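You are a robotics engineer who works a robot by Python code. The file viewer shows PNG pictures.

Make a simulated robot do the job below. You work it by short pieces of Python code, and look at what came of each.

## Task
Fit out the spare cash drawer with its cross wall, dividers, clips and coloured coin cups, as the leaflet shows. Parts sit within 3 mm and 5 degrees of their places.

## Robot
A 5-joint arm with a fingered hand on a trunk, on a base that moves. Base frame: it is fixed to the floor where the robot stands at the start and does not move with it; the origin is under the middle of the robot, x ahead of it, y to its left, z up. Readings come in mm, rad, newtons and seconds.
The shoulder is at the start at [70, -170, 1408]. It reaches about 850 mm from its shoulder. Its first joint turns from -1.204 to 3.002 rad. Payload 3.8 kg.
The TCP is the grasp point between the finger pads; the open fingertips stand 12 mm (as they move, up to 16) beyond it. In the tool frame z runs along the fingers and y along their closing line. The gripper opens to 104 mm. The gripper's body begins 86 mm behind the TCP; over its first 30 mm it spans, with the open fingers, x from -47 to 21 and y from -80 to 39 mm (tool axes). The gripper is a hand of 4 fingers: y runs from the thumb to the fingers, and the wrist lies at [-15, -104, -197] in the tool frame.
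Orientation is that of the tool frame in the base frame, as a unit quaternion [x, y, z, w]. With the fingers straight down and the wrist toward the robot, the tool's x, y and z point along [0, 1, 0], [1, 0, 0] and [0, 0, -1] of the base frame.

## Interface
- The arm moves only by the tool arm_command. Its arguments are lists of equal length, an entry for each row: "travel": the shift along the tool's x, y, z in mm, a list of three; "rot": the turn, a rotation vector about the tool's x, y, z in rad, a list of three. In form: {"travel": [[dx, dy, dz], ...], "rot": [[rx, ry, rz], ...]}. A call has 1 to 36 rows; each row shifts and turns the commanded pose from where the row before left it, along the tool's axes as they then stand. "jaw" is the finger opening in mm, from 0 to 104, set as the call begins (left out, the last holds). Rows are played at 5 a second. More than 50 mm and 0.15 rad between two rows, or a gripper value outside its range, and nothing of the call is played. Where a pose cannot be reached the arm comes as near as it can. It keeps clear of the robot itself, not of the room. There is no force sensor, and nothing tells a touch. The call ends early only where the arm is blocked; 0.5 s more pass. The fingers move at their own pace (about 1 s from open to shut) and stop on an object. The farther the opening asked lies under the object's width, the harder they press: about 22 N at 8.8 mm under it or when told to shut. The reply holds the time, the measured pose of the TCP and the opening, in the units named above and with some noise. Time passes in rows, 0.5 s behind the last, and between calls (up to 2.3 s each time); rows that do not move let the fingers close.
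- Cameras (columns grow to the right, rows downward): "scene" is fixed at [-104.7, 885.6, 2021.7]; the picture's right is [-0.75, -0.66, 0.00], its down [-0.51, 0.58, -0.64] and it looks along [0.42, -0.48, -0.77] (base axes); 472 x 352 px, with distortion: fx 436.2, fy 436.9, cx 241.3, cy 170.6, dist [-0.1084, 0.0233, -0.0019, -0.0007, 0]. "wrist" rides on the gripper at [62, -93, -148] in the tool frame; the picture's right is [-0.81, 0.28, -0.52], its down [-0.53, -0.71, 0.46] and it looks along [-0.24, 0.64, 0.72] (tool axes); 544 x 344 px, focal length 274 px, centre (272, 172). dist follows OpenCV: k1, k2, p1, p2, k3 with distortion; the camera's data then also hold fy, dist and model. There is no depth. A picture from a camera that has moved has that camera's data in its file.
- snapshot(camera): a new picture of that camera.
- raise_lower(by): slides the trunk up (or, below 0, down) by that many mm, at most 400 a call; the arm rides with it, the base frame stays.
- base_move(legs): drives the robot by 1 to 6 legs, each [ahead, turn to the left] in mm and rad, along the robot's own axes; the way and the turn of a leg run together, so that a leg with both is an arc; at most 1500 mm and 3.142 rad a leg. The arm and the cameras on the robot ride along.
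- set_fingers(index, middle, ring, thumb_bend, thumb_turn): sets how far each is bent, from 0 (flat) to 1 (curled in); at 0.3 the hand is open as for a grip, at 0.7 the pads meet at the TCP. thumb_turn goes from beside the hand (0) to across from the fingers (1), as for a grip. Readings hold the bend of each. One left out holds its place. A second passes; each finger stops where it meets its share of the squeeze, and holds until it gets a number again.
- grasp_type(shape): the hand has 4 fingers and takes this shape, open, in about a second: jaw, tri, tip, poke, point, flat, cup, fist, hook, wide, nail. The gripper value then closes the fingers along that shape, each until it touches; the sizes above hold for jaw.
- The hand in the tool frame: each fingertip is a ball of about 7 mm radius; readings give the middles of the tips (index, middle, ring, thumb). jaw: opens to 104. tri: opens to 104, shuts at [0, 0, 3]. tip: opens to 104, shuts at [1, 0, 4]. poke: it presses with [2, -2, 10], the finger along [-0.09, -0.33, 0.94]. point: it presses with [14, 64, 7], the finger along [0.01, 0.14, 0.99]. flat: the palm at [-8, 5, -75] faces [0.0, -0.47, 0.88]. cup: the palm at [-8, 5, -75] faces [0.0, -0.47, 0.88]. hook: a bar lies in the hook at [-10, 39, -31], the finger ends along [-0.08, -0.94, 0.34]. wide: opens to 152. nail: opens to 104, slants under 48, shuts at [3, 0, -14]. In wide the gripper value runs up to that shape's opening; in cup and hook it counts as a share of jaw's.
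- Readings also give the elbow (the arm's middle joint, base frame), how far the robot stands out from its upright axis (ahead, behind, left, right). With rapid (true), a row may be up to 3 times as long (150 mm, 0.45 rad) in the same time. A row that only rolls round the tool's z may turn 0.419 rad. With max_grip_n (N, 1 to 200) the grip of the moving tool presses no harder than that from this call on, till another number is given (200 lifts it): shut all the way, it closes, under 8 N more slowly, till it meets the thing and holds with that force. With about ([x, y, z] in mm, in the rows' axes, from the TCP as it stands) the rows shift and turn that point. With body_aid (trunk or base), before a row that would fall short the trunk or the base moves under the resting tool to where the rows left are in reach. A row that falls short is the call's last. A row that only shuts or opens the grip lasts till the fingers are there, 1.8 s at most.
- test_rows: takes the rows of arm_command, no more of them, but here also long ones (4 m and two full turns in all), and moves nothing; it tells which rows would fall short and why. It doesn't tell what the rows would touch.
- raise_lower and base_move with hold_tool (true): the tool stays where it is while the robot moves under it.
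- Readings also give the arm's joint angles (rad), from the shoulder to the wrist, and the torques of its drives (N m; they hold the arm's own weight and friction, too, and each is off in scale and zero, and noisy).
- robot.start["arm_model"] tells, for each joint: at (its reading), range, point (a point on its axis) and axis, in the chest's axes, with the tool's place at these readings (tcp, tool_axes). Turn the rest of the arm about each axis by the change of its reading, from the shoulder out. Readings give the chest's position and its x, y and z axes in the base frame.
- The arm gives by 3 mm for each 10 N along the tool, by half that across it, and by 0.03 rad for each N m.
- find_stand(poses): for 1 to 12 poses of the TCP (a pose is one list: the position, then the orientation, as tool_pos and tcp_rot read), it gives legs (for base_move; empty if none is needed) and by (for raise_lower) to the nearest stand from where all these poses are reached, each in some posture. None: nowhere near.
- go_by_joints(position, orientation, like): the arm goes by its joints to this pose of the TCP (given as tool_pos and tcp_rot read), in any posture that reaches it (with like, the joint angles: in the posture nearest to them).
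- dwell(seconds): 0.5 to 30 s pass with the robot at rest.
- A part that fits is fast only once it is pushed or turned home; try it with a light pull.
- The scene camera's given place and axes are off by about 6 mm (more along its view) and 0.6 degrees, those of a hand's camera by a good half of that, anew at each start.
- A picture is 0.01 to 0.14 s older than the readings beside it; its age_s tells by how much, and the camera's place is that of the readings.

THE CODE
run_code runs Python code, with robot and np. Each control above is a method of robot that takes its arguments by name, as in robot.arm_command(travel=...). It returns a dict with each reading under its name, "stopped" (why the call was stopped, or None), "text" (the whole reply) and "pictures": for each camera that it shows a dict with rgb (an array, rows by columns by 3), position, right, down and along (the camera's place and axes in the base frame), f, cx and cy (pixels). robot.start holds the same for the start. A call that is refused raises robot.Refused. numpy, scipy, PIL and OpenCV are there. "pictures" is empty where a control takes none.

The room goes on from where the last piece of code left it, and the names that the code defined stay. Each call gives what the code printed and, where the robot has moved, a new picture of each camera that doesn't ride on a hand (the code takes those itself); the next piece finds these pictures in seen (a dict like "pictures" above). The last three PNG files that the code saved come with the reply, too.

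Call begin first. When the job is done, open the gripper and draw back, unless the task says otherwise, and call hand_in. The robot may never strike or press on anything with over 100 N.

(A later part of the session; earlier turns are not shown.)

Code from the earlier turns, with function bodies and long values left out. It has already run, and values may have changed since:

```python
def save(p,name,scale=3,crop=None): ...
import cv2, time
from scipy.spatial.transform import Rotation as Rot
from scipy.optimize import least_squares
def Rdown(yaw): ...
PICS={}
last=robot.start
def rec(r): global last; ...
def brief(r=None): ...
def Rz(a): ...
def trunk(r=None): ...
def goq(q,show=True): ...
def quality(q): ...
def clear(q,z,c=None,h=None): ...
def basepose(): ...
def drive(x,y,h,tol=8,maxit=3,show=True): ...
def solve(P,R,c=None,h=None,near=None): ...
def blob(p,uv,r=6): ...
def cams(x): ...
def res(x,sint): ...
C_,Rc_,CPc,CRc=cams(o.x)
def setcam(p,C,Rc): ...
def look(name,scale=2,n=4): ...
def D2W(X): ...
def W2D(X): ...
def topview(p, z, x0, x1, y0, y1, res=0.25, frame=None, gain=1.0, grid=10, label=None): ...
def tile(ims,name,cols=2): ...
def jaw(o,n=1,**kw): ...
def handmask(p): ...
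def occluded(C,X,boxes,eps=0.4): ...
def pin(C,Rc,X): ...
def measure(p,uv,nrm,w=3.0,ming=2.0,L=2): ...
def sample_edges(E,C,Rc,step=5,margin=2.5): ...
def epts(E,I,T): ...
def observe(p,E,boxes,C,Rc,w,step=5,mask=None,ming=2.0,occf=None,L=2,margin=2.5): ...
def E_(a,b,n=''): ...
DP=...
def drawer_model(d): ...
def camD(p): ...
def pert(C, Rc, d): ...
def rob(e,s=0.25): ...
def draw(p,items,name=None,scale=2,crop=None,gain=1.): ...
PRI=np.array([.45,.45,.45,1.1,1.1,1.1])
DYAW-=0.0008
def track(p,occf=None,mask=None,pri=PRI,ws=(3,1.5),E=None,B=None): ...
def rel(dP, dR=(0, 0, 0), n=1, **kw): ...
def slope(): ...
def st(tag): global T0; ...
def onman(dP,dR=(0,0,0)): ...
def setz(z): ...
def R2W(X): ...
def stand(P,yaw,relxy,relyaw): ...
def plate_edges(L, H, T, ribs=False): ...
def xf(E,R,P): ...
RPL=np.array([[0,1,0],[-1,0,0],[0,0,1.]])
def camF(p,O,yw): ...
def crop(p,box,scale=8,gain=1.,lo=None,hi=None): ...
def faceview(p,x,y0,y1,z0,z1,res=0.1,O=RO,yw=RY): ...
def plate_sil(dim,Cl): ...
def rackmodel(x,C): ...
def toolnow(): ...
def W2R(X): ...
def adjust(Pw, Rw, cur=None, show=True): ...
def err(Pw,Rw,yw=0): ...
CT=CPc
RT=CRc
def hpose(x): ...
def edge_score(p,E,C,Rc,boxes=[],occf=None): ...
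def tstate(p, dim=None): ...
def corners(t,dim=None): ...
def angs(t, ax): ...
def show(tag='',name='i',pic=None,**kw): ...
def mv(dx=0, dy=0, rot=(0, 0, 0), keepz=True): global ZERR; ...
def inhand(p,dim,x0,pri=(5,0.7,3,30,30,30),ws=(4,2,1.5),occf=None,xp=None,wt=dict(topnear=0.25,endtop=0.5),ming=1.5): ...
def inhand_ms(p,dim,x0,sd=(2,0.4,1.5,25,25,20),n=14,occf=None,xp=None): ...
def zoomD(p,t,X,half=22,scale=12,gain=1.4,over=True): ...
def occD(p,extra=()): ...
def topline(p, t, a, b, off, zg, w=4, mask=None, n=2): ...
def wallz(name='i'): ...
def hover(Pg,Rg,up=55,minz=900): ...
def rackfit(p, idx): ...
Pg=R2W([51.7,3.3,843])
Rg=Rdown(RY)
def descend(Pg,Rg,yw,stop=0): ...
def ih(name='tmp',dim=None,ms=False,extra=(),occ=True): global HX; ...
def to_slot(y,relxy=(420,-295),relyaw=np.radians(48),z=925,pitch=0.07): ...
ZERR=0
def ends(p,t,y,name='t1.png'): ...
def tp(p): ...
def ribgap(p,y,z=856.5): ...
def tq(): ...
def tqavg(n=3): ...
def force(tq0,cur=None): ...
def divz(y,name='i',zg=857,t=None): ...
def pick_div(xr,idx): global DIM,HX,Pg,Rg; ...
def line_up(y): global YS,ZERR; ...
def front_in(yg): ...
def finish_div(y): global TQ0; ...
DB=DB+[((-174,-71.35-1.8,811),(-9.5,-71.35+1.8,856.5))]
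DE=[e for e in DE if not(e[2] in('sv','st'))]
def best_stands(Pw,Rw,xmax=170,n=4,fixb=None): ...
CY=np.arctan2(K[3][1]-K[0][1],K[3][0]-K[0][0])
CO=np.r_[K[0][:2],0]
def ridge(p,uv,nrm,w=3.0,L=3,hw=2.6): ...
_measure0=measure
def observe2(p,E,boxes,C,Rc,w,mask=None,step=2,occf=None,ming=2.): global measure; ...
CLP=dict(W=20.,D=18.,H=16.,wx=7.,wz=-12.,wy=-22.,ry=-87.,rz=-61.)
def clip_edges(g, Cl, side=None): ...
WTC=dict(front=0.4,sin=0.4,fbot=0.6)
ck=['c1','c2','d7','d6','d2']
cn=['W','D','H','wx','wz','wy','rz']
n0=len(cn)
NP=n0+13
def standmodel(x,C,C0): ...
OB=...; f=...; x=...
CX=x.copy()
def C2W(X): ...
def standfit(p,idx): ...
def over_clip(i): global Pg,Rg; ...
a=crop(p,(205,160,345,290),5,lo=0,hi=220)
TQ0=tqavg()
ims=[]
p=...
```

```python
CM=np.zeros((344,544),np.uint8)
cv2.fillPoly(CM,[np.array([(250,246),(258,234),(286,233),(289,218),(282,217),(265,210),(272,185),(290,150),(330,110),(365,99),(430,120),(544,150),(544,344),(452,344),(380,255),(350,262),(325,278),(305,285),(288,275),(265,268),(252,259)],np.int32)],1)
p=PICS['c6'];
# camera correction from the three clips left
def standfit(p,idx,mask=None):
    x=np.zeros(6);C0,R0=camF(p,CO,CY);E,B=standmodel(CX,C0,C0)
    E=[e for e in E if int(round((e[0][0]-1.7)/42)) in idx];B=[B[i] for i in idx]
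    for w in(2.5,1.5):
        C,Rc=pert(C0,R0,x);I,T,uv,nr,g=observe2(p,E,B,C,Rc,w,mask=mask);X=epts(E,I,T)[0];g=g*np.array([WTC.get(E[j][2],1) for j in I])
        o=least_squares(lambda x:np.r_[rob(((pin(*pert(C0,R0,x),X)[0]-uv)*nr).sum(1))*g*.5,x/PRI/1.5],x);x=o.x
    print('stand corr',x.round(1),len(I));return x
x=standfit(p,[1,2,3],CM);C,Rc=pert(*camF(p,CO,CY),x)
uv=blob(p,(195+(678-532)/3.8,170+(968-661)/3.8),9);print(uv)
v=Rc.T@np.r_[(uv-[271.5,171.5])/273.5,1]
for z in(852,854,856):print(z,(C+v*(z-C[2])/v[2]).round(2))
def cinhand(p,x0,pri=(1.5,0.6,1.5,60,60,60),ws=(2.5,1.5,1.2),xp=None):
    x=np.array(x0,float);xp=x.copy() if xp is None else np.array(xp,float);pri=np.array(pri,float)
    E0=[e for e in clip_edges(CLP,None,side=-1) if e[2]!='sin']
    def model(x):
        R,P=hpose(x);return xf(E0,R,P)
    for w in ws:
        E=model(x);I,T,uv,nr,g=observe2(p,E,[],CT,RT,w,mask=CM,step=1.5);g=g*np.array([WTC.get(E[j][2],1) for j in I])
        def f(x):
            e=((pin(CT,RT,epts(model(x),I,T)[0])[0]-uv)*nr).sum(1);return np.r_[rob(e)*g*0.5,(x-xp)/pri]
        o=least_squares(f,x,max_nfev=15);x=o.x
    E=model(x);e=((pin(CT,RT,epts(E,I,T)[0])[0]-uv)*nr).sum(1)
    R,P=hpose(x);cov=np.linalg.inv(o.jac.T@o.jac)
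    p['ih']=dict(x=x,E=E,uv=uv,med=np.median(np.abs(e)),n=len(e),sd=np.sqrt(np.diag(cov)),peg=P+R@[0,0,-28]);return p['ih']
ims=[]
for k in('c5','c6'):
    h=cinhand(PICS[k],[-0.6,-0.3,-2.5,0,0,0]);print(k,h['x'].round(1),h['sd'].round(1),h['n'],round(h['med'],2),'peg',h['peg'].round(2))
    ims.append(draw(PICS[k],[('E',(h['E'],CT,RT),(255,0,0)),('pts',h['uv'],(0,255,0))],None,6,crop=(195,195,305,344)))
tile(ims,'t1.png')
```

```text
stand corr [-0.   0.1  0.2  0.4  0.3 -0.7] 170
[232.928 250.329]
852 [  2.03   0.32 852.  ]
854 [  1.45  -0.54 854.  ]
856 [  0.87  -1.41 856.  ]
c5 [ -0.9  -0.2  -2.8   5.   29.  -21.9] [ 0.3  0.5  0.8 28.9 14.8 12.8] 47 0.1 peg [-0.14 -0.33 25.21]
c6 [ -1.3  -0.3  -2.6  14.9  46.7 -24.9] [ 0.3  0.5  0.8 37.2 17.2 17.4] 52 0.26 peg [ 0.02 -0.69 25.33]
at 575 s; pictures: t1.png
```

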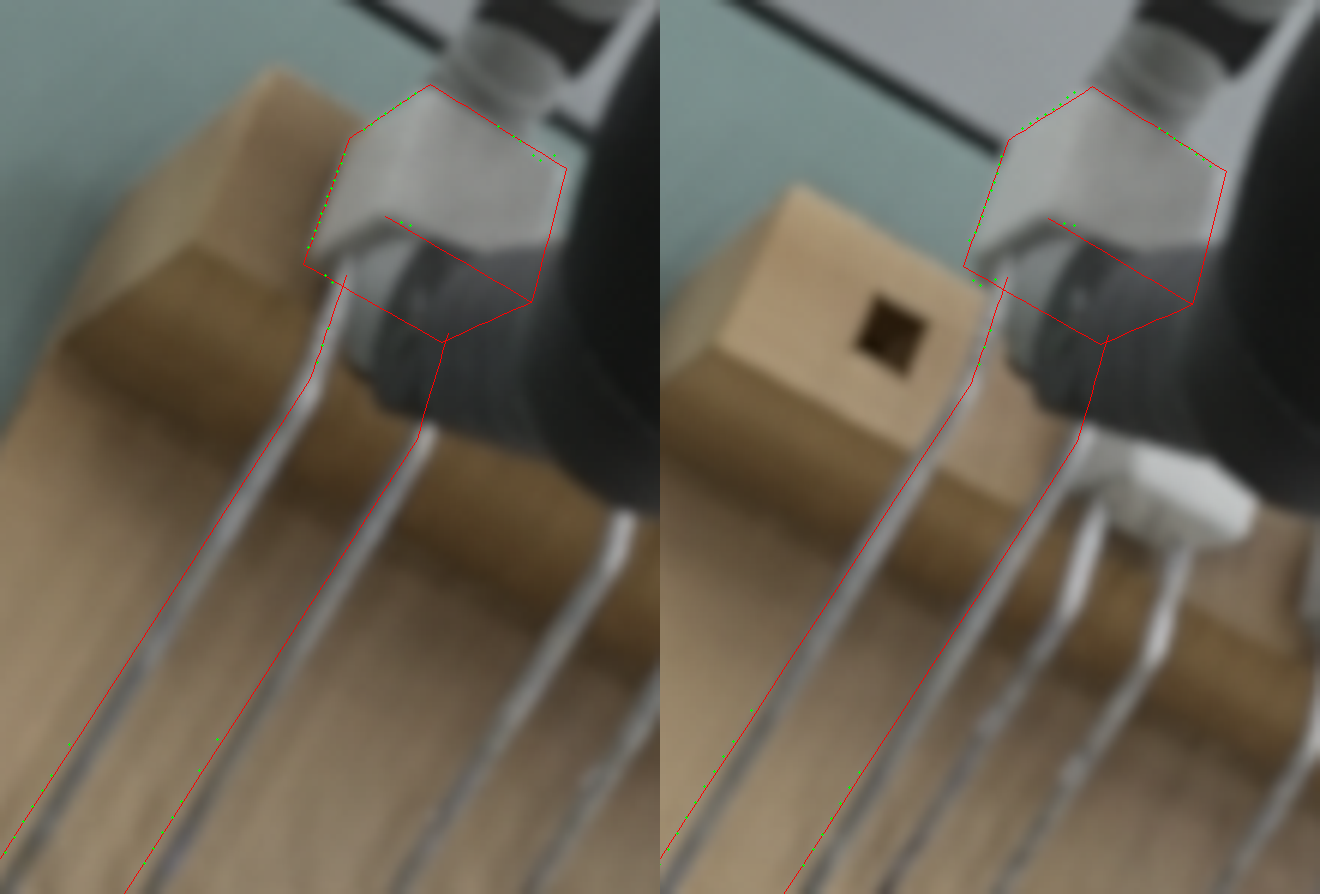

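```python
def ridge(p,uv,nrm,w=3.0,L=3,hw=3.4):
    if 'g32' not in p:p['g32']=p['rgb'].astype(np.float32)[...,2].copy()
    ss=np.arange(-w-hw-.4,w+hw+.41,0.2);tt=np.arange(-L,L+.1,1.);tg=np.c_[-nrm[:,1],nrm[:,0]]
    G=(uv[:,None,None,:]+ss[None,:,None,None]*nrm[:,None,None,:]+tt[None,None,:,None]*tg[:,None,None,:]).reshape(len(uv),-1,2).astype(np.float32)
    V=cv2.remap(p['g32'],G[...,0],G[...,1],cv2.INTER_CUBIC,borderMode=cv2.BORDER_REPLICATE).reshape(len(uv),len(ss),len(tt)).mean(2)
    V=cv2.GaussianBlur(V,(0,0),sigmaX=3.5,sigmaY=0.01,borderType=cv2.BORDER_REPLICATE)
    k=int(round(hw/0.2));g=V[:,k:-k]-0.5*(V[:,:-2*k]+V[:,2*k:]);sc=ss[k:-k]
    pk=np.zeros_like(g,bool);pk[:,2:-2]=(g[:,2:-2]>=g[:,1:-3])&(g[:,2:-2]>g[:,3:-1])
    sco=np.where(pk,g*np.exp(-sc**2/(2*w*w)),0);i=np.clip(sco.argmax(1),2,len(sc)-3);a=np.arange(len(uv))
    y0,y1,y2=g[a,i-2],g[a,i],g[a,i+2];dl=0.5*(y0-y2)/np.minimum(y0-2*y1+y2,-1e-6)*0.4
    return sc[i]+np.clip(dl,-.2,.2),np.where((y1>5)&(sco.max(1)>0),y1/3,0)
ck=['c1','c2','d7','d6','d2','c3','c4'];x=np.r_[CX[:NP],np.zeros(6*len(ck))];x[cn.index('wz')]=-13.5
for w in(3,2,1.5):
    OB=[]
    for i,k in enumerate(ck):
        C0,R0=camF(PICS[k],CO,CY);C,Rc=pert(C0,R0,x[NP+6*i:NP+6+6*i]);E,B=standmodel(x,C,C0);OB.append(observe2(PICS[k],E,B,C,Rc,w))
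    def f(x,raw=False):
        out=[]
        for i,k in enumerate(ck):
            I,T,uv,nr,g=OB[i];dd=x[NP+6*i:NP+6+6*i];C0,R0=camF(PICS[k],CO,CY);C,Rc=pert(C0,R0,dd);E,B=standmodel(x,C,C0)
            e=((pin(C,Rc,epts(E,I,T)[0])[0]-uv)*nr).sum(1);g=g*np.array([WTC.get(E[j][2],1) for j in I])
            out+=[e] if raw else [rob(e)*g*0.5,dd/PRI]
        return out if raw else np.concatenate(out)
    o=least_squares(f,x,max_nfev=12);x=o.x
print(dict(zip(cn,x[:n0].round(2).tolist())),x[n0],x[n0+1:NP].reshape(4,3),x[NP:].reshape(-1,6).round(2),sep='\n');print([(len(e),round(float(np.median(np.abs(e))),2)) for e in f(x,True)])
CX=x.copy();CLP.update(zip(cn,x[:n0].tolist()))
ims=[]
for k in('c5','c6'):
    h=cinhand(PICS[k],[-0.6,-0.3,-2.5,0,0,0],ws=(3.5,2,1.5));print(k,h['x'].round(1),h['sd'].round(1),h['n'],round(h['med'],2),'peg',h['peg'].round(2))
    ims.append(draw(PICS[k],[('E',(h['E'],CT,RT),(255,0,0)),('pts',h['uv'],(0,255,0))],None,6,crop=(195,195,305,344)))
tile(ims,'t1.png')
```

```text
{'W': 19.49, 'D': 17.35, 'H': 18.48, 'wx': 7.02, 'wz': -11.53, 'wy': -23.54, 'rz': -64.36}
872.6880608287712
[[  1.822  -0.061   9.186]
 [ 44.019  -0.017   2.025]
 [ 85.764  -0.161   6.454]
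 [127.718  -0.072   8.113]]
[[ 0.28  0.49  0.01  0.07 -0.01  0.26]
 [-0.02 -0.4   0.48 -0.4  -0.18  0.23]
 [ 0.33 -0.2   0.13 -0.38 -0.3   0.12]
 [-0.01  0.03 -0.06 -0.11  0.15  0.33]
 [ 0.03 -0.08 -0.26 -0.47  0.36 -0.35]
 [ 0.15 -0.   -0.02 -0.03 -0.09  0.32]
 [-0.76  0.17 -0.28  0.42  0.34 -1.21]]
[(178, 0.18), (270, 0.16), (107, 0.15), (191, 0.22), (149, 0.13), (198, 0.17), (221, 0.24)]
c5 [ -0.3  -0.3  -3.   32.6 -11.6 -32.6] [ 0.3  0.5  0.6 24.9 13.3  8.4] 83 0.13 peg [-0.62 -1.21 24.98]
c6 [ -0.6  -0.3  -2.7  45.3   1.2 -26.7] [ 0.3  0.5  0.7 25.4 13.2  9.2] 83 0.19 peg [-0.61 -1.57 25.28]
at 575 s; pictures: t1.png
```

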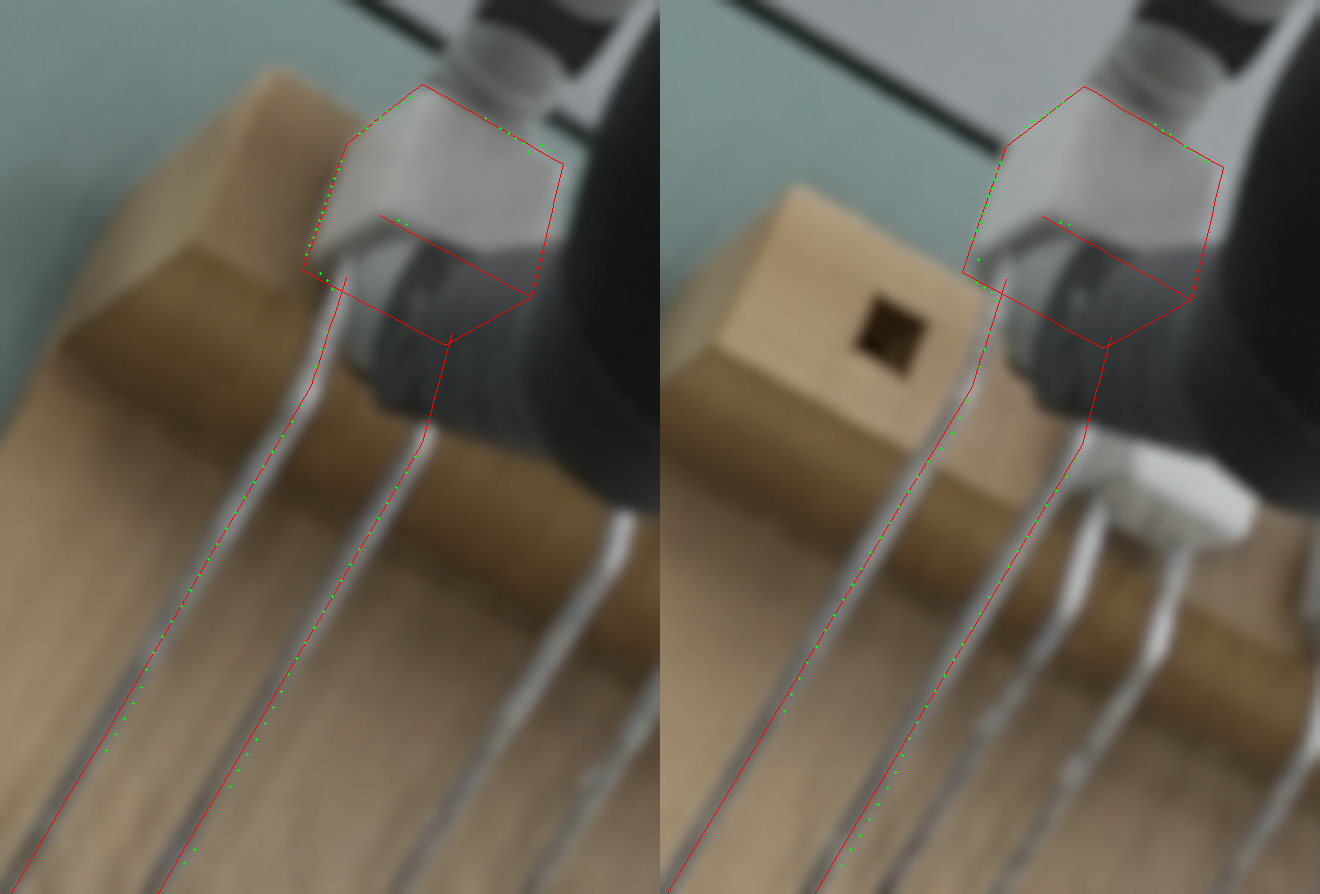

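```python
CHX=h['x'].copy()
def clipmask(p):
    m=CM.copy();E=p['ih']['E'];mm=np.zeros_like(m)
    pts=np.array([e[i] for e in E if e[2]!='wire' for i in(0,1)]);cv2.fillConvexPoly(mm,cv2.convexHull(pin(CT,RT,pts)[0].round().astype(np.int32)),1)
    for e in E:
        if e[2]=='wire':
            uv=pin(CT,RT,np.array([e[0],e[1]]))[0].round().astype(int);cv2.line(mm,tuple(uv[0].tolist()),tuple(uv[1].tolist()),1,5)
    return m|cv2.dilate(mm,np.ones((7,7),np.uint8))
def cshow(name='i',pic=None):
    global CHX
    p=look(name,0);h=cinhand(p,CHX,ws=(3,2,1.5),xp=[-0.4,-0.3,-2.7,15,0,-10]);CHX=h['x']
    t=track(p,mask=clipmask(p));R,P=hpose(h['x']);t['Rp']=t['R']@R;t['Pp']=t['R']@P+t['P'];t['peg']=t['R']@h['peg']+t['P']
    print('inhand',h['x'].round(1),h['n'],round(h['med'],2),'| tool',t['P'].round(1),'top',t['Pp'].round(1),'peg',t['peg'].round(1),'ang',angs(t,RPL).round(0),'trk',t['x'].round(1),t['n'],'trunk',trunk())
    if pic: draw(p,[('pts',t['uv'],(255,0,0)),('pts',h['uv'],(0,255,0))],pic+'.png',2.4,gain=1.2)
    return t
def to_hole(y):
    global ZERR
    Pw=D2W([0,y,945]);Rw=Rdown(DYAW);h_=0.0
    sb=(25+0.03*y,Pw[1]+450,h_)
    q,zc=solve(Pw,Rw,np.r_[sb[:2],0],sb[2]);print(np.round(sb,1),q.round(2),round(zc),np.round(quality(q),2),clear(q,zc-70,np.r_[sb[:2],0],sb[2]))
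    setz(1480);drive(*sb)
    q,zc=solve(Pw,Rw);goq(q,False);setz(zc);brief();ZERR=0
to_hole(-107.0);t=cshow(pic='t1')
```

```text
[ 21.8 654.6   0. ] [-0.98  2.35  1.46  0.04  2.42] 1241 [ -0.85   0.26 -11.8    0.03   0.03   0.06   0.17] {'leaf': 100, 'low': 850}
legs [[0.0, 0.86], [345.26, 0.0], [0.0, -1.91]] -> [136.3   329.3     1.864] stopped in leg 1: the robot was blocked (the scanner: something stands in the base's way); the commanded pose is now the measured one
Traceback (most recent call last):
  File "code86", line 24, in <module>
    to_hole(-107.0);t=cshow(pic='t1')
    ~~~~~~~^^^^^^^^
  File "code86", line 23, in to_hole
    q,zc=solve(Pw,Rw);goq(q,False);setz(zc);brief();ZERR=0
    ^^^^
TypeError: cannot unpack non-iterable NoneType object
at 585 s; pictures: scene
```

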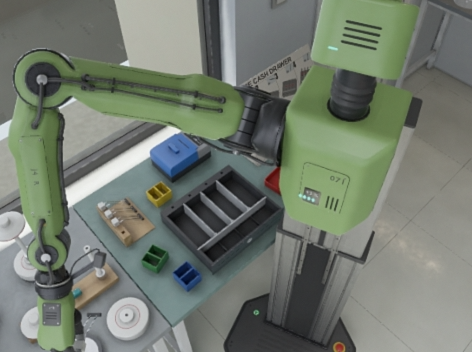

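```python
print(last['text'])
save(seen['scene'],'t2.png',3)
r=rec(robot.base_move(legs=[[0,-1.3]]));print(r['stopped'],basepose())
r=rec(robot.base_move(legs=[[-140,0]]));print(r['stopped'],basepose())
p=look('tmp',0);h=cinhand(p,CHX,ws=(3,2,1.5),xp=[-0.4,-0.3,-2.7,15,0,-10]);print(h['x'].round(1),last['opening']);t=track(p,mask=clipmask(p));print('drawer check',t['x'].round(1),t['n'])
save(p,'t1.png',2)
```

```text
t: 584.8
tool_pos: [317.5, 893.4, 1176.1]
tcp_rot: [-0.353, 0.936, -0.002, -0.001]
opening: 15.8
shape: tip
bend: [0.66, 1.0, 1.0, 0.65, 1.0]
fingertips: [[0.5, 12.5, 3.7], [-7.9, -3.6, -59.4], [-24.7, -5.0, -65.7], [0.2, -14.9, 2.8]]
joint angles: [-0.789, 2.185, 0.0, 1.906, 0.0, -0.024, 1.861]
joint torques: [10.55, 7.55, 0.06, -1.91, 0.06, -0.15, 0.06]
elbow: [495.5, 680.2, 1596.9]
trunk travel left (down, up): [-933.0, 7.0]
robot x, y, heading: [138.6, 333.3, 1.867]
stands out: [537.0, 272.0, 309.0, 522.0]
chest position: [136.3, 329.3, 1479.4]
chest axes: [[-0.2895, 0.9572, 0.0], [-0.9572, -0.2895, 0.0003], [0.0003, 0.0001, 1.0]]
stopped in leg 1: the robot was blocked (the scanner: something stands in the base's way); the commanded pose is now the measured one
None [136.3   329.1     0.554]
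None [ 17.2   257.1     0.557]
[ -0.9  -0.4  -2.3  24.2 -17.8  -6. ] 15.0
drawer check [-0.7 -0.1 -0.3 -0.5  1.   0.3] 145
at 591 s; pictures: scene, t2.png, t1.png
```

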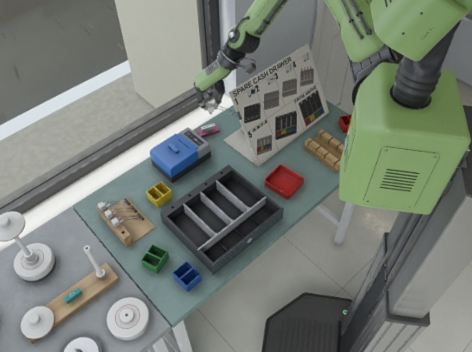

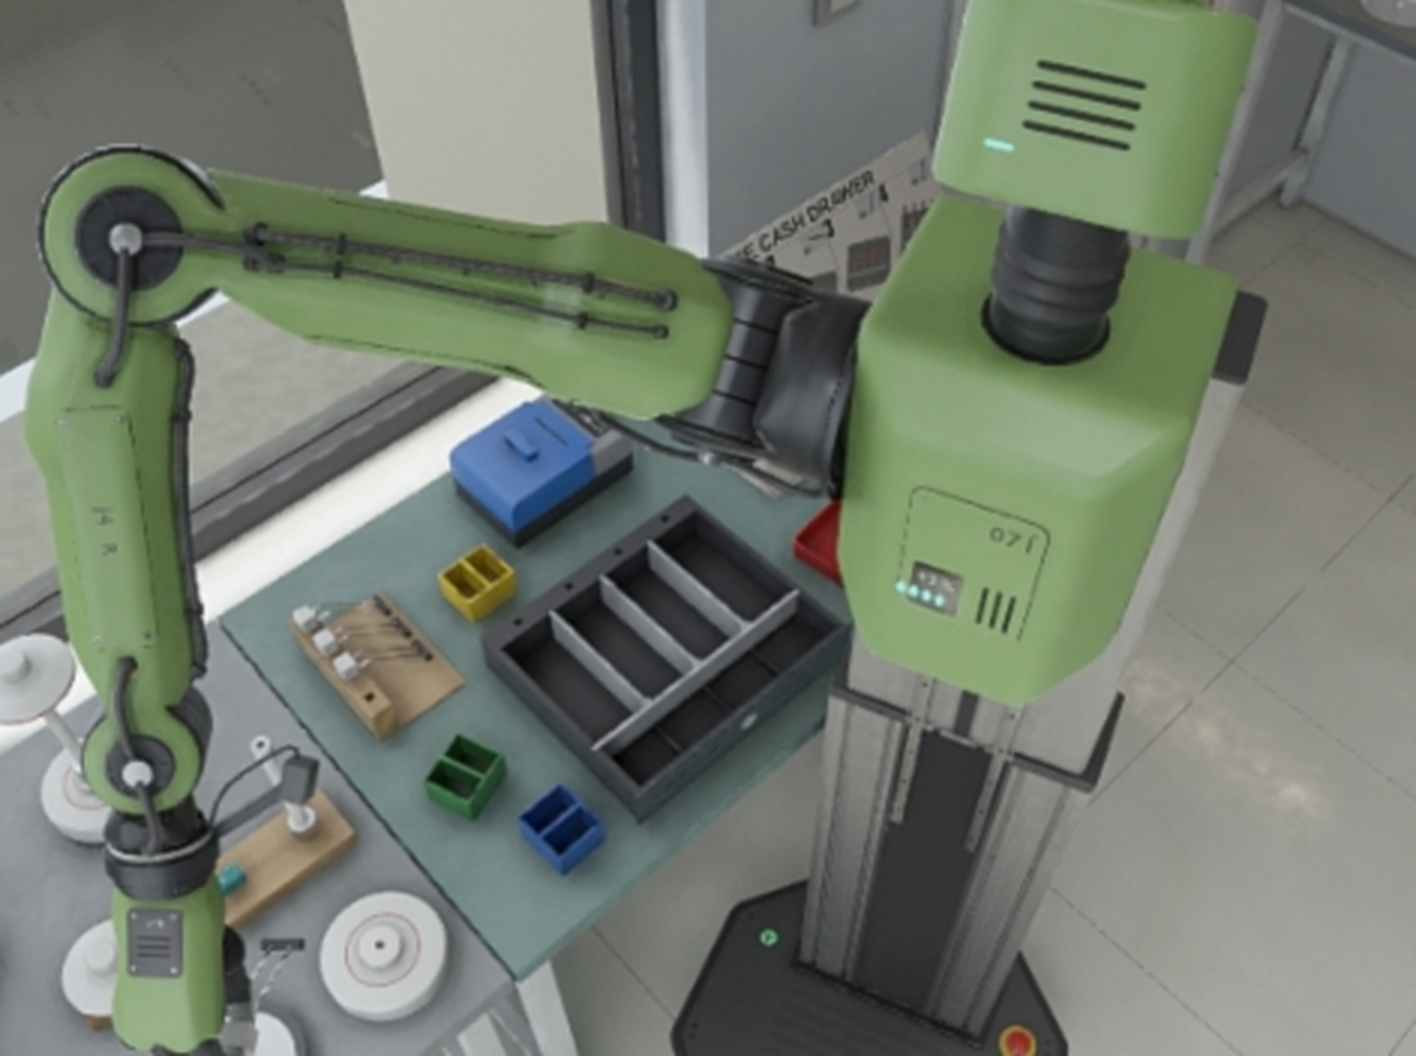

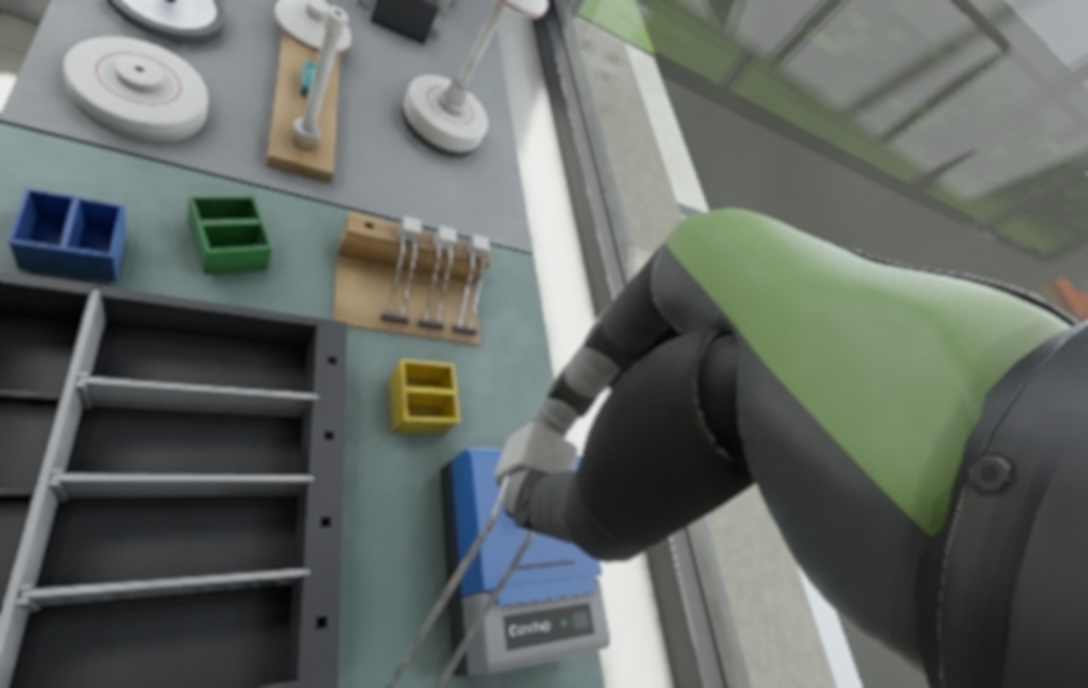

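```python
def drive_safe(x,y,h):
    b=basepose()
    if b[0]>50 and np.hypot(x-b[0],y-b[1])>30:
        # back straight out first
        hh=min(b[2],0.9);legs=([[0,float(hh-b[2])]] if b[2]>0.9 else [])+[[float(-(b[0]-20)/np.cos(hh)),0]]
        r=rec(robot.base_move(legs=legs));print('back',basepose(),r['stopped']);assert not r['stopped']
    if x>50:
        hh=min(h,0.9);L=(x-20)/np.cos(hh);drive(20,y-L*np.sin(hh),hh);assert not last['stopped']
        b=basepose();L=(np.array([x,y])-b[:2])@[np.cos(b[2]),np.sin(b[2])]
        r=rec(robot.base_move(legs=[[float(L),0],[0,float(h-b[2])]]));print('in',basepose(),r['stopped'])
    else: drive(x,y,h)
    assert not last['stopped']
def to_hole(y):
    global ZERR
    Pw=D2W([0,y,945]);Rw=Rdown(DYAW);h_=0.0
    sb=(30+0.05*y,Pw[1]+450,h_)
    q,zc=solve(Pw,Rw,np.r_[sb[:2],0],sb[2]);print(np.round(sb,1),q.round(2),round(zc),np.round(quality(q),2),clear(q,zc-70,np.r_[sb[:2],0],sb[2]))
    setz(1480);drive_safe(*sb)
    q,zc=solve(Pw,Rw);goq(q,False);setz(zc);brief();ZERR=0
to_hole(-107.0);t=cshow(pic='t1')
```

```text
[ 24.6 654.6   0. ] [-0.98  2.34  1.47  0.03  2.41] 1243 [ -0.83   0.25 -11.49   0.03   0.03   0.06   0.17] {'leaf': 100, 'low': 850}
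legs [[0.0, 1.0], [397.45, 0.0], [0.0, -1.55]] -> [ 25.4   656.1    -0.012] None
legs [[0.0, 0.01]] -> [ 25.6   656.3    -0.001] None
t 606.0 stop None tcp [601.8, 205.8, 944.8] rot [0.738, 0.674, -0.001, 0.001] open 14.9 q [-0.981  2.339  1.466  0.026  2.41 ] chest [25.3, 655.8, 1242.8] base [24.9, 658.8, -0.008]
inhand [ -1.4  -0.1  -2.3  -7.5 -20.8 -12.9] 93 0.05 | tool [   0.  -106.8  944.1] top [  -0.1 -108.2  946.4] peg [   0.1 -108.8  918.4] ang [-24.  -8.   9.] trk [ 0.3 -0.5  0.4  0.  -0.2 -0.6] 120 trunk -165.0
at 607 s; pictures: scene, t1.png
```

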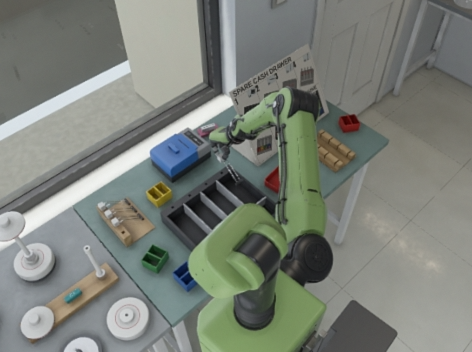

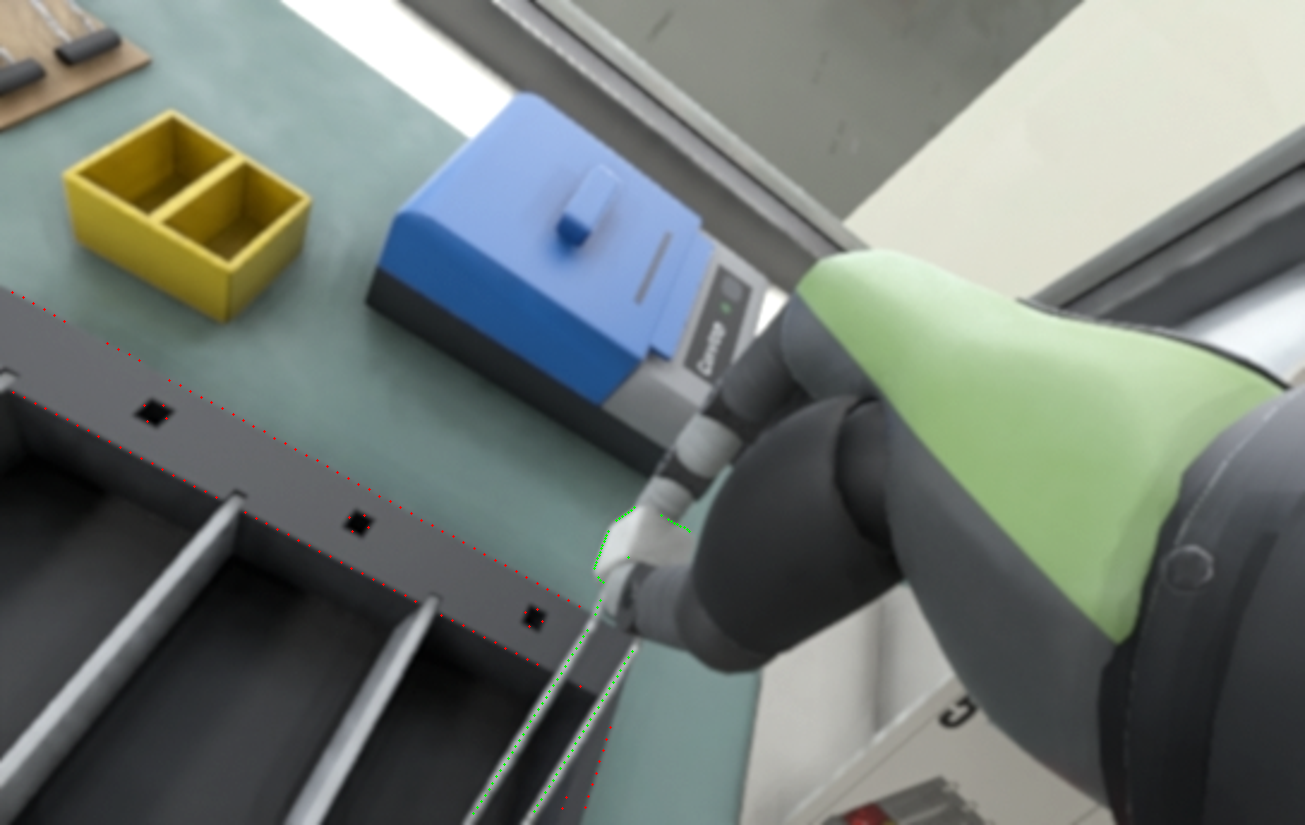

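```python
HOLES=[-1.5,-0.5,0.5,1.5]
def track(p,occf=None,mask=None,pri=PRI,ws=(3,1.5),E=None,B=None):
    E=E or DE;B=B or DB;E=[e for e in E if e[2]!='h']
    C0,R0=camD(p);x=np.zeros(6);m=handmask(p) if mask is None else mask
    md=cv2.dilate(m,np.ones((7,7),np.uint8))
    for w in ws:
        C,Rc=pert(C0,R0,x);I,T,uv,nr,g=observe(p,E,B,C,Rc,w,occf=occf,mask=m);X=epts(E,I,T)[0]
        HXs=[];Hu=[]
        for k in HOLES:
            Xh=np.array([[0,k*DP['pitch'],DP['zt']]]);u,z=pin(C,Rc,Xh);u=u[0];r_=int(np.clip(273.5*6.5/z[0]+1.5,4,12)) if z[0]>0 else 99
            if r_+3<u[0]<540-r_ and r_+3<u[1]<340-r_ and not md[int(u[1]),int(u[0])]:
                b=blob(p,u,r_)
                if b is not None and np.linalg.norm(b-u)<3.5:HXs.append(Xh[0]);Hu.append(b)
        HXs=np.array(HXs).reshape(-1,3);Hu=np.array(Hu).reshape(-1,2)
        def f(x):
            C,Rc=pert(C0,R0,x);e=((pin(C,Rc,X)[0]-uv)*nr).sum(1)
            return np.r_[rob(e)*g*0.5,rob((pin(C,Rc,HXs)[0]-Hu).ravel(),0.15)*1.3,x/pri]
        o=least_squares(f,x,max_nfev=15);x=o.x
    C,Rc=pert(C0,R0,x);R=Rc.T@CRc;P=C-R@CPc
    e=((pin(C,Rc,X)[0]-uv)*nr).sum(1)
    p['trk']=dict(C=C,Rc=Rc,R=R,P=P,x=x,n=len(e),med=np.median(np.abs(e)),uv=np.vstack([uv,Hu]),he=(pin(C,Rc,HXs)[0]-Hu));return p['trk']
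def centre_peg(y,n=4,tol=0.45):
    t=cshow()
    for i in range(n):
        e=np.array([0,y])-t['peg'][:2]
        if np.abs(e).max()<tol:break
        mv(e[0],e[1]);t=cshow()
    return t
YH=-1.5*DP['pitch']
t=cshow();print(t['he']);a=angs(t,RPL)
mv(-t['peg'][0],YH-t['peg'][1],(-a[0]*0.7,0,-a[2]));t=cshow()
rec(robot.raise_lower(by=-round(t['Pp'][2]-898)));t=centre_peg(YH);print(t['he'])
draw(PICS['i'],[],'t1.png',2.4,gain=1.2)
```

```text
inhand [ -1.4  -0.1  -2.2  -8.8 -21.7 -12.9] 93 0.05 | tool [   0.2 -106.9  943.7] top [   0.1 -108.3  946. ] peg [   0.4 -109.   918. ] ang [-25.  -9.   9.] trk [ 0.6 -0.6  0.3 -0.1 -0.5 -0.6] 106 trunk -165.0
[[-0.021 -0.351]
 [ 0.11  -0.409]
 [ 0.629 -0.223]]
inhand [ -1.4  -0.2  -2.4  -5.4 -19.6 -11.9] 93 0.04 | tool [   0.1 -104.9  943.5] top [  -0.1 -106.3  945.8] peg [   0.  -106.5  917.8] ang [-5. -4. -2.] trk [ 0.1  0.1  0.3 -0.2 -0.2  0.4] 111 trunk -168.0
inhand [ -1.3  -0.3  -2.5   8.9 -15.8  -9.1] 96 0.06 | tool [  -0.4 -105.2  895.4] top [  -0.6 -106.6  897.9] peg [  -0.9 -106.6  869.9] ang [ 1.  9. -5.] trk [-0.  -0.4  0.5  0.  -0.5 -0.1] 128 trunk -216.0
inhand [ -1.3  -0.3  -2.5   8.7 -16.   -8.9] 96 0.06 | tool [   0.4 -104.8  896.3] top [   0.1 -106.2  898.8] peg [  -0.2 -106.1  870.8] ang [ 1.  9. -5.] trk [ 0.1 -0.3 -0.2 -0.1 -0.5 -0.1] 129 trunk -216.0
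inhand [ -1.3  -0.3  -2.5   7.8 -16.6  -9.1] 96 0.06 | tool [   1.3 -106.1  895.9] top [   1.  -107.5  898.4] peg [   0.8 -107.5  870.4] ang [-1. 10. -6.] trk [-0.2 -0.2  0.3 -0.1 -0.4  0. ] 130 trunk -217.0
inhand [ -1.3  -0.3  -2.5   9.3 -15.6  -9. ] 96 0.06 | tool [   0.2 -105.5  895.6] top [  -0.1 -106.8  898.2] peg [  -0.4 -106.8  870.2] ang [ 2. 10. -5.] trk [-0.  -0.7  0.6  0.1 -0.5 -0.4] 129 trunk -216.0
[[ 0.033 -0.59 ]
 [ 0.467 -0.325]]
at 615 s; pictures: scene, t1.png
```

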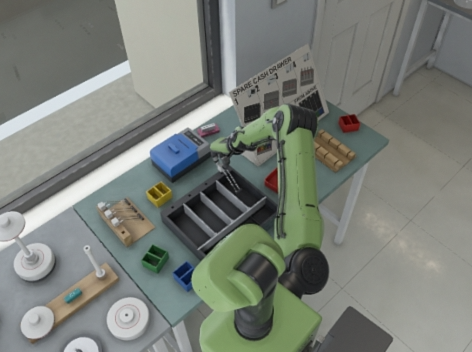

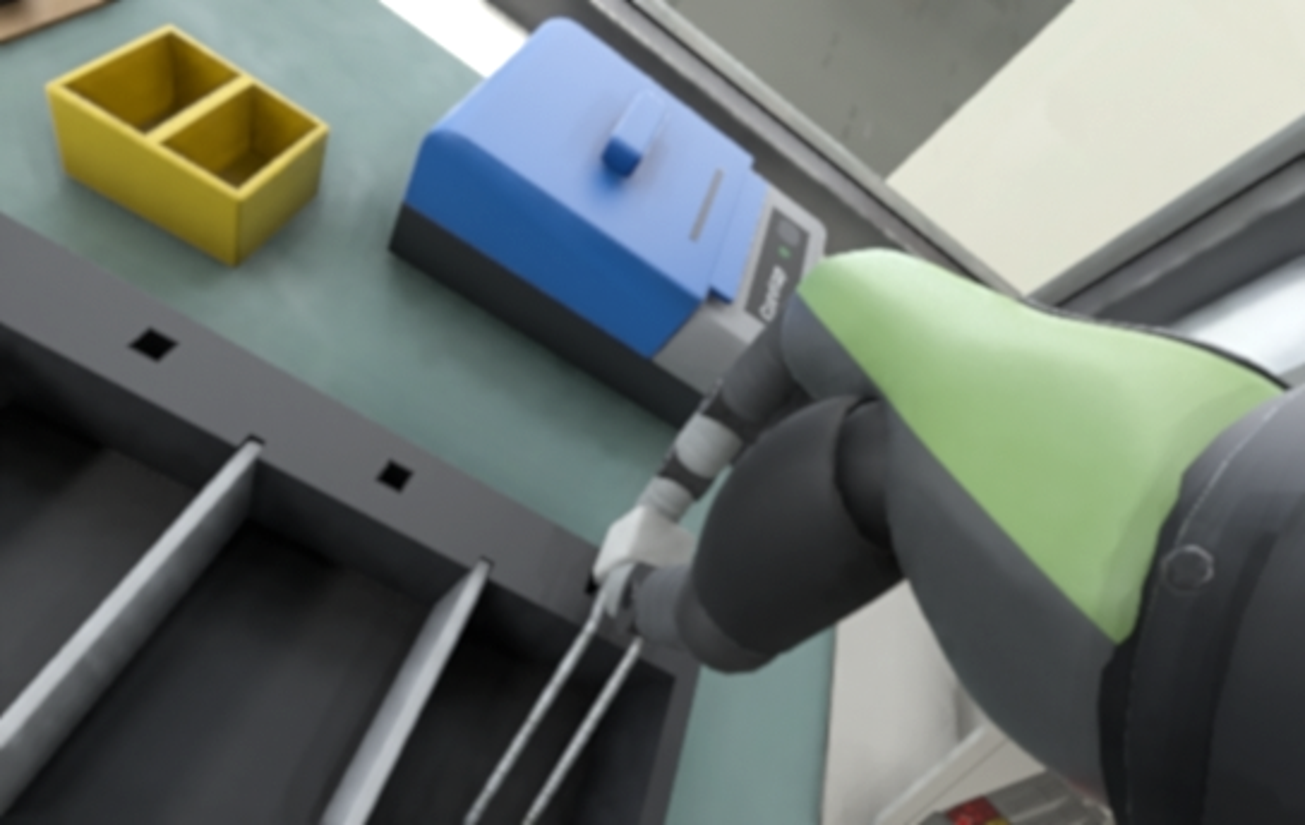

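```python
TQ0=tqavg()
def lower_clip(zend=876.7,step=3,fmax=2.5):
    t=PICS['i']['trk']
    for i in range(14):
        rec(robot.raise_lower(by=-step));t=cshow();F=force(TQ0);print('    F',F.round(1))
        if F[2]>fmax or t['Pp'][2]<zend-1.5:break
    return t
t=lower_clip()
draw(PICS['i'],[],'t1.png',5,crop=(170,170,380,344),gain=1.2)
```

```text
inhand [ -1.3  -0.3  -2.5   8.8 -15.5  -9.7] 95 0.06 | tool [   0.  -105.8  892.7] top [  -0.3 -107.1  895.2] peg [  -0.5 -107.1  867.2] ang [-0. 10. -5.] trk [-0.1  0.1  0.5  0.4 -0.5 -0.6] 128 trunk -219.0
    F [-0.2 -0.   0.4]
inhand [ -1.3  -0.3  -2.5   8.6 -14.6 -10.5] 95 0.06 | tool [  -0.2 -106.1  890. ] top [  -0.5 -107.4  892.5] peg [  -0.7 -107.4  864.5] ang [ 2.  9. -4.] trk [ 0.6  0.4  0.7  0.3 -0.6 -0.5] 132 trunk -222.0
    F [-0.4 -0.1  0.6]
inhand [ -1.2  -0.2  -2.7  21.1 -18.7  -2.9] 95 0.04 | tool [   0.1 -105.6  887.5] top [  -0.1 -106.9  890.2] peg [  -0.7 -106.9  862.2] ang [ -3.  22. -12.] trk [ 0.1 -0.5  0.1  0.  -0.6 -0.3] 133 trunk -225.0
    F [-1.5 -0.1  2.1]
inhand [-1.4 -0.3 -2.3 25.2 -3.5  3.2] 97 0.06 | tool [   0.  -106.   883.6] top [  -0.3 -107.4  885.8] peg [  -1.  -107.   857.8] ang [ 13.  26. -18.] trk [ 0.9 -0.5  0.7  0.3 -0.7 -0.4] 131 trunk -228.0
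    F [-0.3  0.1 -0.5]
inhand [-1.4 -0.3 -2.3 21.2  7.3  0.7] 96 0.05 | tool [  -0.  -106.2  880.5] top [  -0.4 -107.7  882.8] peg [  -1.  -107.   854.8] ang [ 23.  22. -15.] trk [ 0.5  0.   0.3  0.3 -0.7 -0.5] 126 trunk -231.0
    F [-0.7  0.1  0.2]
inhand [-1.4 -0.3 -2.2 26.7 -5.7  2.8] 98 0.05 | tool [   0.1 -106.   877.9] top [  -0.3 -107.4  880. ] peg [  -1. -107.  852.] ang [ 12.  27. -17.] trk [ 0.1  0.4  0.2 -0.1 -0.5  0.3] 128 trunk -234.0
    F [-0.7  0.3 -0.3]
inhand [ -1.2  -0.3  -2.4  31.9 -28.7   8.1] 97 0.04 | tool [  -0.  -105.7  875.5] top [  -0.3 -106.9  877.9] peg [  -1.3 -107.3  849.9] ang [-12.  33. -22.] trk [ 0.2 -0.2 -0.1 -0.2 -0.6  0.4] 131 trunk -237.0
    F [-3.5  0.6  4. ]
at 626 s; pictures: scene, t1.png
```

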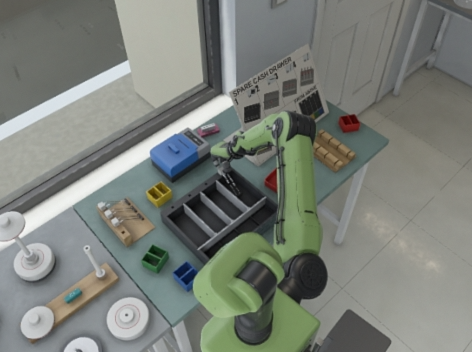

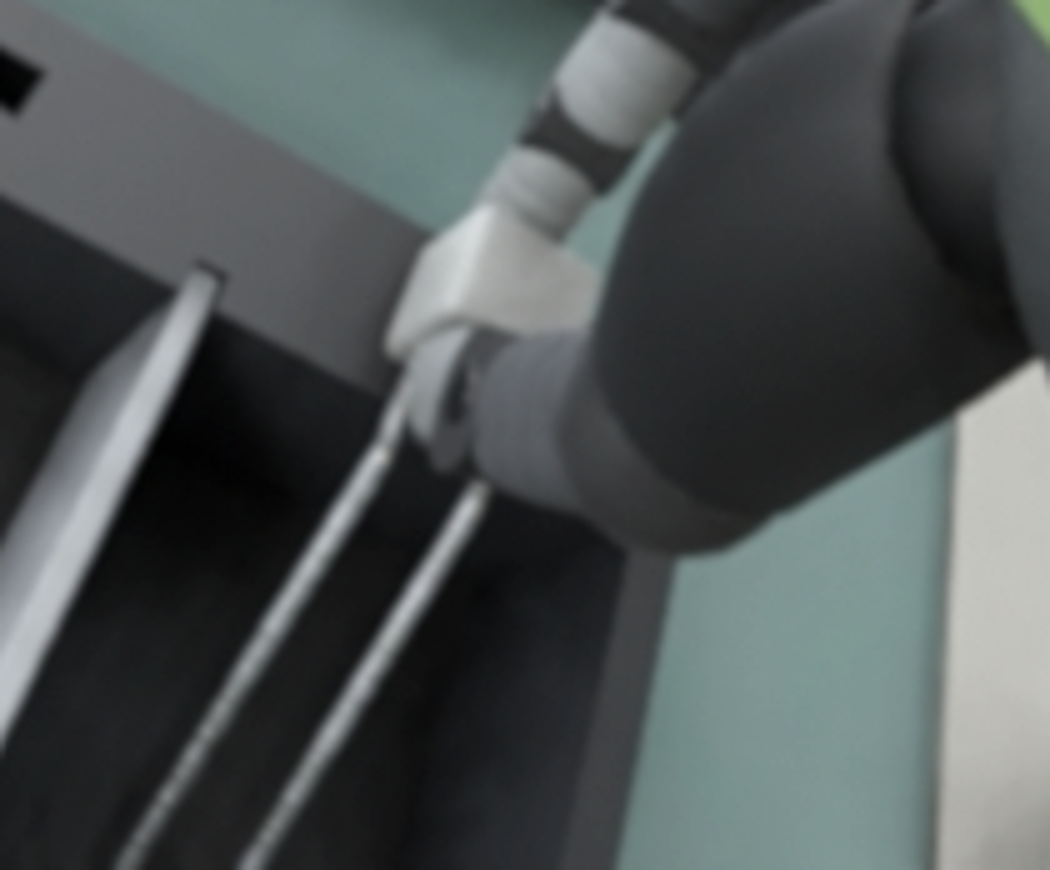

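```python
for i in range(4):
    rec(robot.raise_lower(by=-1.5 if False else -2));t=cshow();F=force(TQ0);print('    F',F.round(1),last['fingertips'][0],last['fingertips'][3])
    if F[2]>12:break
draw(PICS['i'],[],'t1.png',5,crop=(170,170,380,344),gain=1.2)
```

```text
inhand [ -1.4  -0.3  -2.6  33.9 -25.8   6.2] 95 0.05 | tool [   0.2 -105.5  875. ] top [  -0.2 -106.9  877.6] peg [  -1.2 -107.2  849.6] ang [-11.  35. -21.] trk [ 0.1 -0.4  0.2 -0.1 -0.6  0. ] 130 trunk -239.0
    F [-2.7  0.9  5.8] [0.7, 12.7, 3.2] [0.2, -15.0, 3.0]
inhand [ -1.6  -0.5  -2.7  45.6 -23.3   8.4] 95 0.05 | tool [   0.8 -105.5  874.5] top [   0.2 -107.1  877.2] peg [  -1.  -107.3  849.3] ang [ -8.  44. -23.] trk [ 0.3 -0.8  0.6  0.1 -0.6 -0.2] 130 trunk -241.0
    F [-4.2  0.8  9.7] [0.7, 12.7, 3.2] [0.2, -15.0, 3.0]
inhand [ -1.8  -0.7  -2.6  59.7 -22.   12.3] 95 0.04 | tool [   1.3 -105.6  874. ] top [   0.6 -107.4  876.6] peg [  -1.  -107.6  848.6] ang [ -6.  57. -27.] trk [-0.   0.2  0.5  0.2 -0.6  0. ] 130 trunk -243.0
    F [-4.5  0.8 12.5] [0.7, 11.3, 2.2] [0.0, -16.2, 3.4]
at 629 s; pictures: scene, t1.png
```

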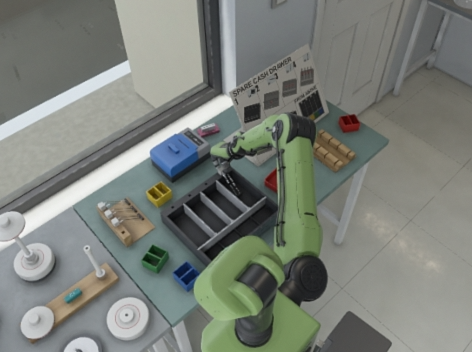

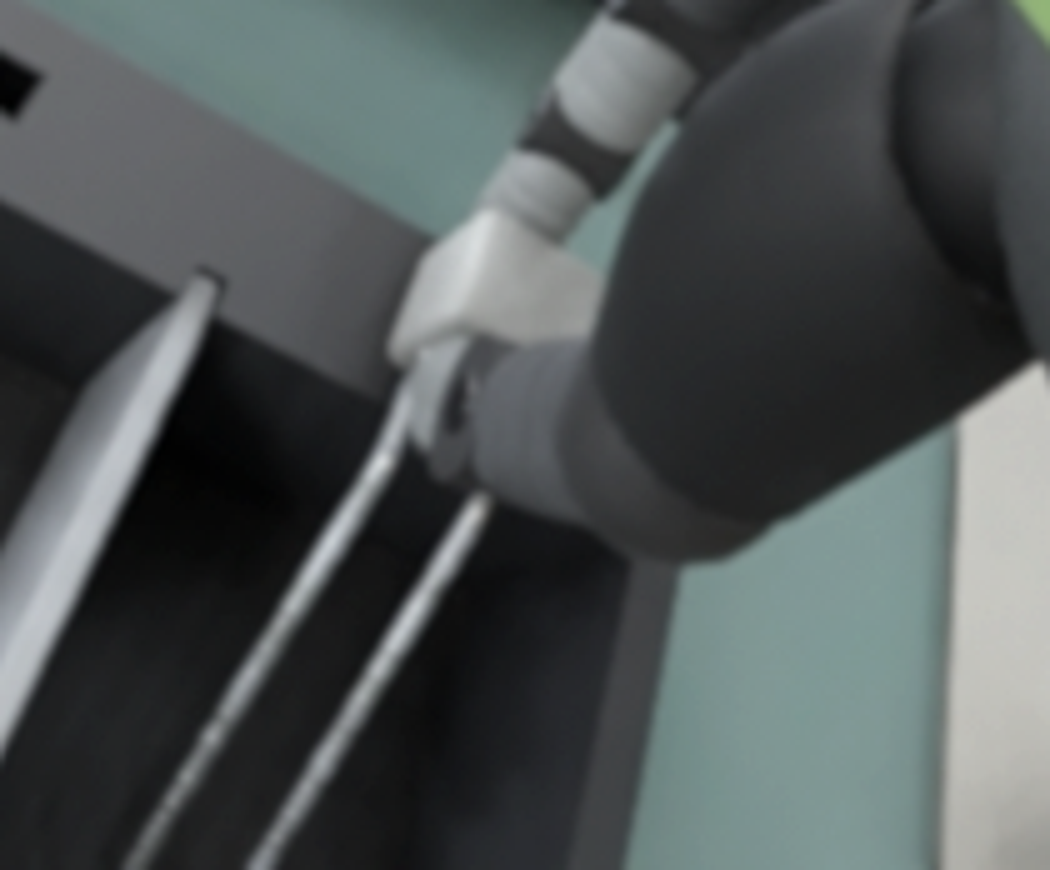

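```python
for by in(4,2,2,2):
    rec(robot.raise_lower(by=by));t=cshow();F=force(TQ0);print('    F',F.round(1))
    if F[2]<-3:break
```

```text
inhand [ -1.5  -0.5  -2.4  44.7 -24.9   9.9] 96 0.04 | tool [   0.8 -105.6  874.8] top [   0.3 -107.2  877.2] peg [  -1.  -107.4  849.2] ang [ -8.  45. -24.] trk [ 0.8 -0.2  0.6  0.5 -0.8 -0.7] 131 trunk -239.0
    F [-0.2  1.   4.1]
inhand [ -1.3  -0.5  -2.3  40.3 -26.4  10.2] 97 0.04 | tool [   0.7 -105.8  875.1] top [   0.2 -107.1  877.4] peg [  -1.  -107.4  849.4] ang [ -8.  40. -22.] trk [ 0.5  0.1 -0.1  0.4 -0.8 -0.5] 130 trunk -237.0
    F [-0.5  1.   1.4]
inhand [ -1.3  -0.4  -2.2  25.9 -30.    7.2] 98 0.04 | tool [   0.  -105.5  875.7] top [  -0.4 -106.9  877.9] peg [  -1.2 -107.2  849.9] ang [-13.  28. -20.] trk [ 0.2 -0.7  0.1  0.1 -0.6 -0.3] 131 trunk -235.0
    F [ 0.5 -0.1 -3.7]
at 633 s; pictures: scene
```

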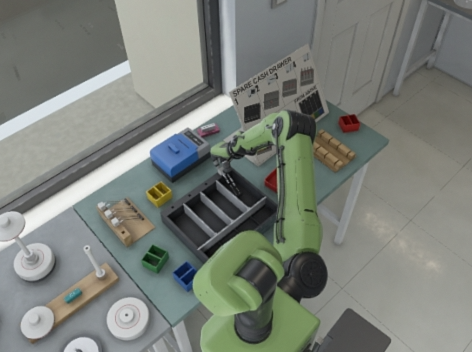

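```python
rec(robot.raise_lower(by=1));t=cshow();F=force(TQ0);print('    F',F.round(1))
rec(robot.raise_lower(by=-3));t=cshow();F=force(TQ0);print('    F',F.round(1))
jaw(34);p=look('k1',0)
rec(robot.raise_lower(by=30));p=look('k2',0)
def seated(p,y,show=None):
    # pose of a clip that stands in the drawer
    m=handmask(p).copy();t=track(p,mask=m);C,Rc=t['C'],t['Rc']
    x=np.array([0,y,877.3,0,0,0.]);x0=x.copy();Cl=RPL.T@(C-x[:3]);E0=clip_edges(CLP,Cl)
    mod=lambda x:xf(E0,Rot.from_rotvec(x[3:]/1000).as_matrix()@RPL,x[:3])
    def prior(x):
        R=Rot.from_rotvec(x[3:]/1000).as_matrix();pg=x[:3]+R@[0,0,-24];return np.r_[(pg[:2]-[-0.3,y])/0.4,(x[2]-x0[2])/3,x[3:]/60]
    for w in(3,2,1.5):
        I,T,uv,nr,g=observe2(p,mod(x),DB,C,Rc,w,mask=m,step=1.5);g=g*np.array([WTC.get(E0[j][2],1) for j in I])
        o=least_squares(lambda x:np.r_[rob(((pin(C,Rc,epts(mod(x),I,T)[0])[0]-uv)*nr).sum(1))*g*.5,prior(x)],x);x=o.x
    print('clip at y %.1f: top'%y,x[:3].round(1),'tilt',x[3:].round(0),'sd',np.sqrt(np.diag(np.linalg.inv(o.jac.T@o.jac))).round(1),len(I))
    return x,[('E',(mod(x),C,Rc),(255,0,0)),('pts',uv,(0,255,0))]
ims=[]
for k in('k1','k2'):
    x,it=seated(PICS[k],YH);ims.append(draw(PICS[k],it,None,5,crop=(170,180,310,344),gain=1.2))
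tile(ims,'t1.png')
```

```text
inhand [ -1.1  -0.5  -1.9  25.  -30.3   7.4] 97 0.05 | tool [  -0.  -105.7  876. ] top [  -0.5 -106.8  877.9] peg [  -1.2 -107.2  849.9] ang [-13.  27. -20.] trk [ 0.1 -0.8 -0.1  0.  -0.7 -0.3] 130 trunk -234.0
    F [ 0.5  1.  -5.2]
inhand [ -1.1  -0.3  -2.4  29.7 -24.8   6.5] 97 0.04 | tool [   0.  -105.8  875.3] top [  -0.3 -107.   877.7] peg [  -1.2 -107.3  849.7] ang [-11.  33. -22.] trk [ 0.1 -0.1  0.3  0.  -0.6 -0. ] 130 trunk -237.0
    F [-0.4  0.8  1.1]
jaw 34 -> 36.4 [0.57, 0.94, 0.95, 0.56, 1.0] [[0.0, 24.8, 4.0], [-8.0, -3.7, -47.8], [-25.4, -6.5, -56.2], [-0.7, -25.9, 2.8]] None
clip at y -107.0: top [  -0.2 -107.   877.5] tilt [-16.  23. -19.] sd [ 0.6  0.4  0.9 11.4 20.5  5.9] 84
clip at y -107.0: top [   0.2 -107.1  877.5] tilt [ -2.  30. -15.] sd [ 0.7  0.4  1.  10.9 28.4  6.9] 103
at 639 s; pictures: scene, t1.png
```

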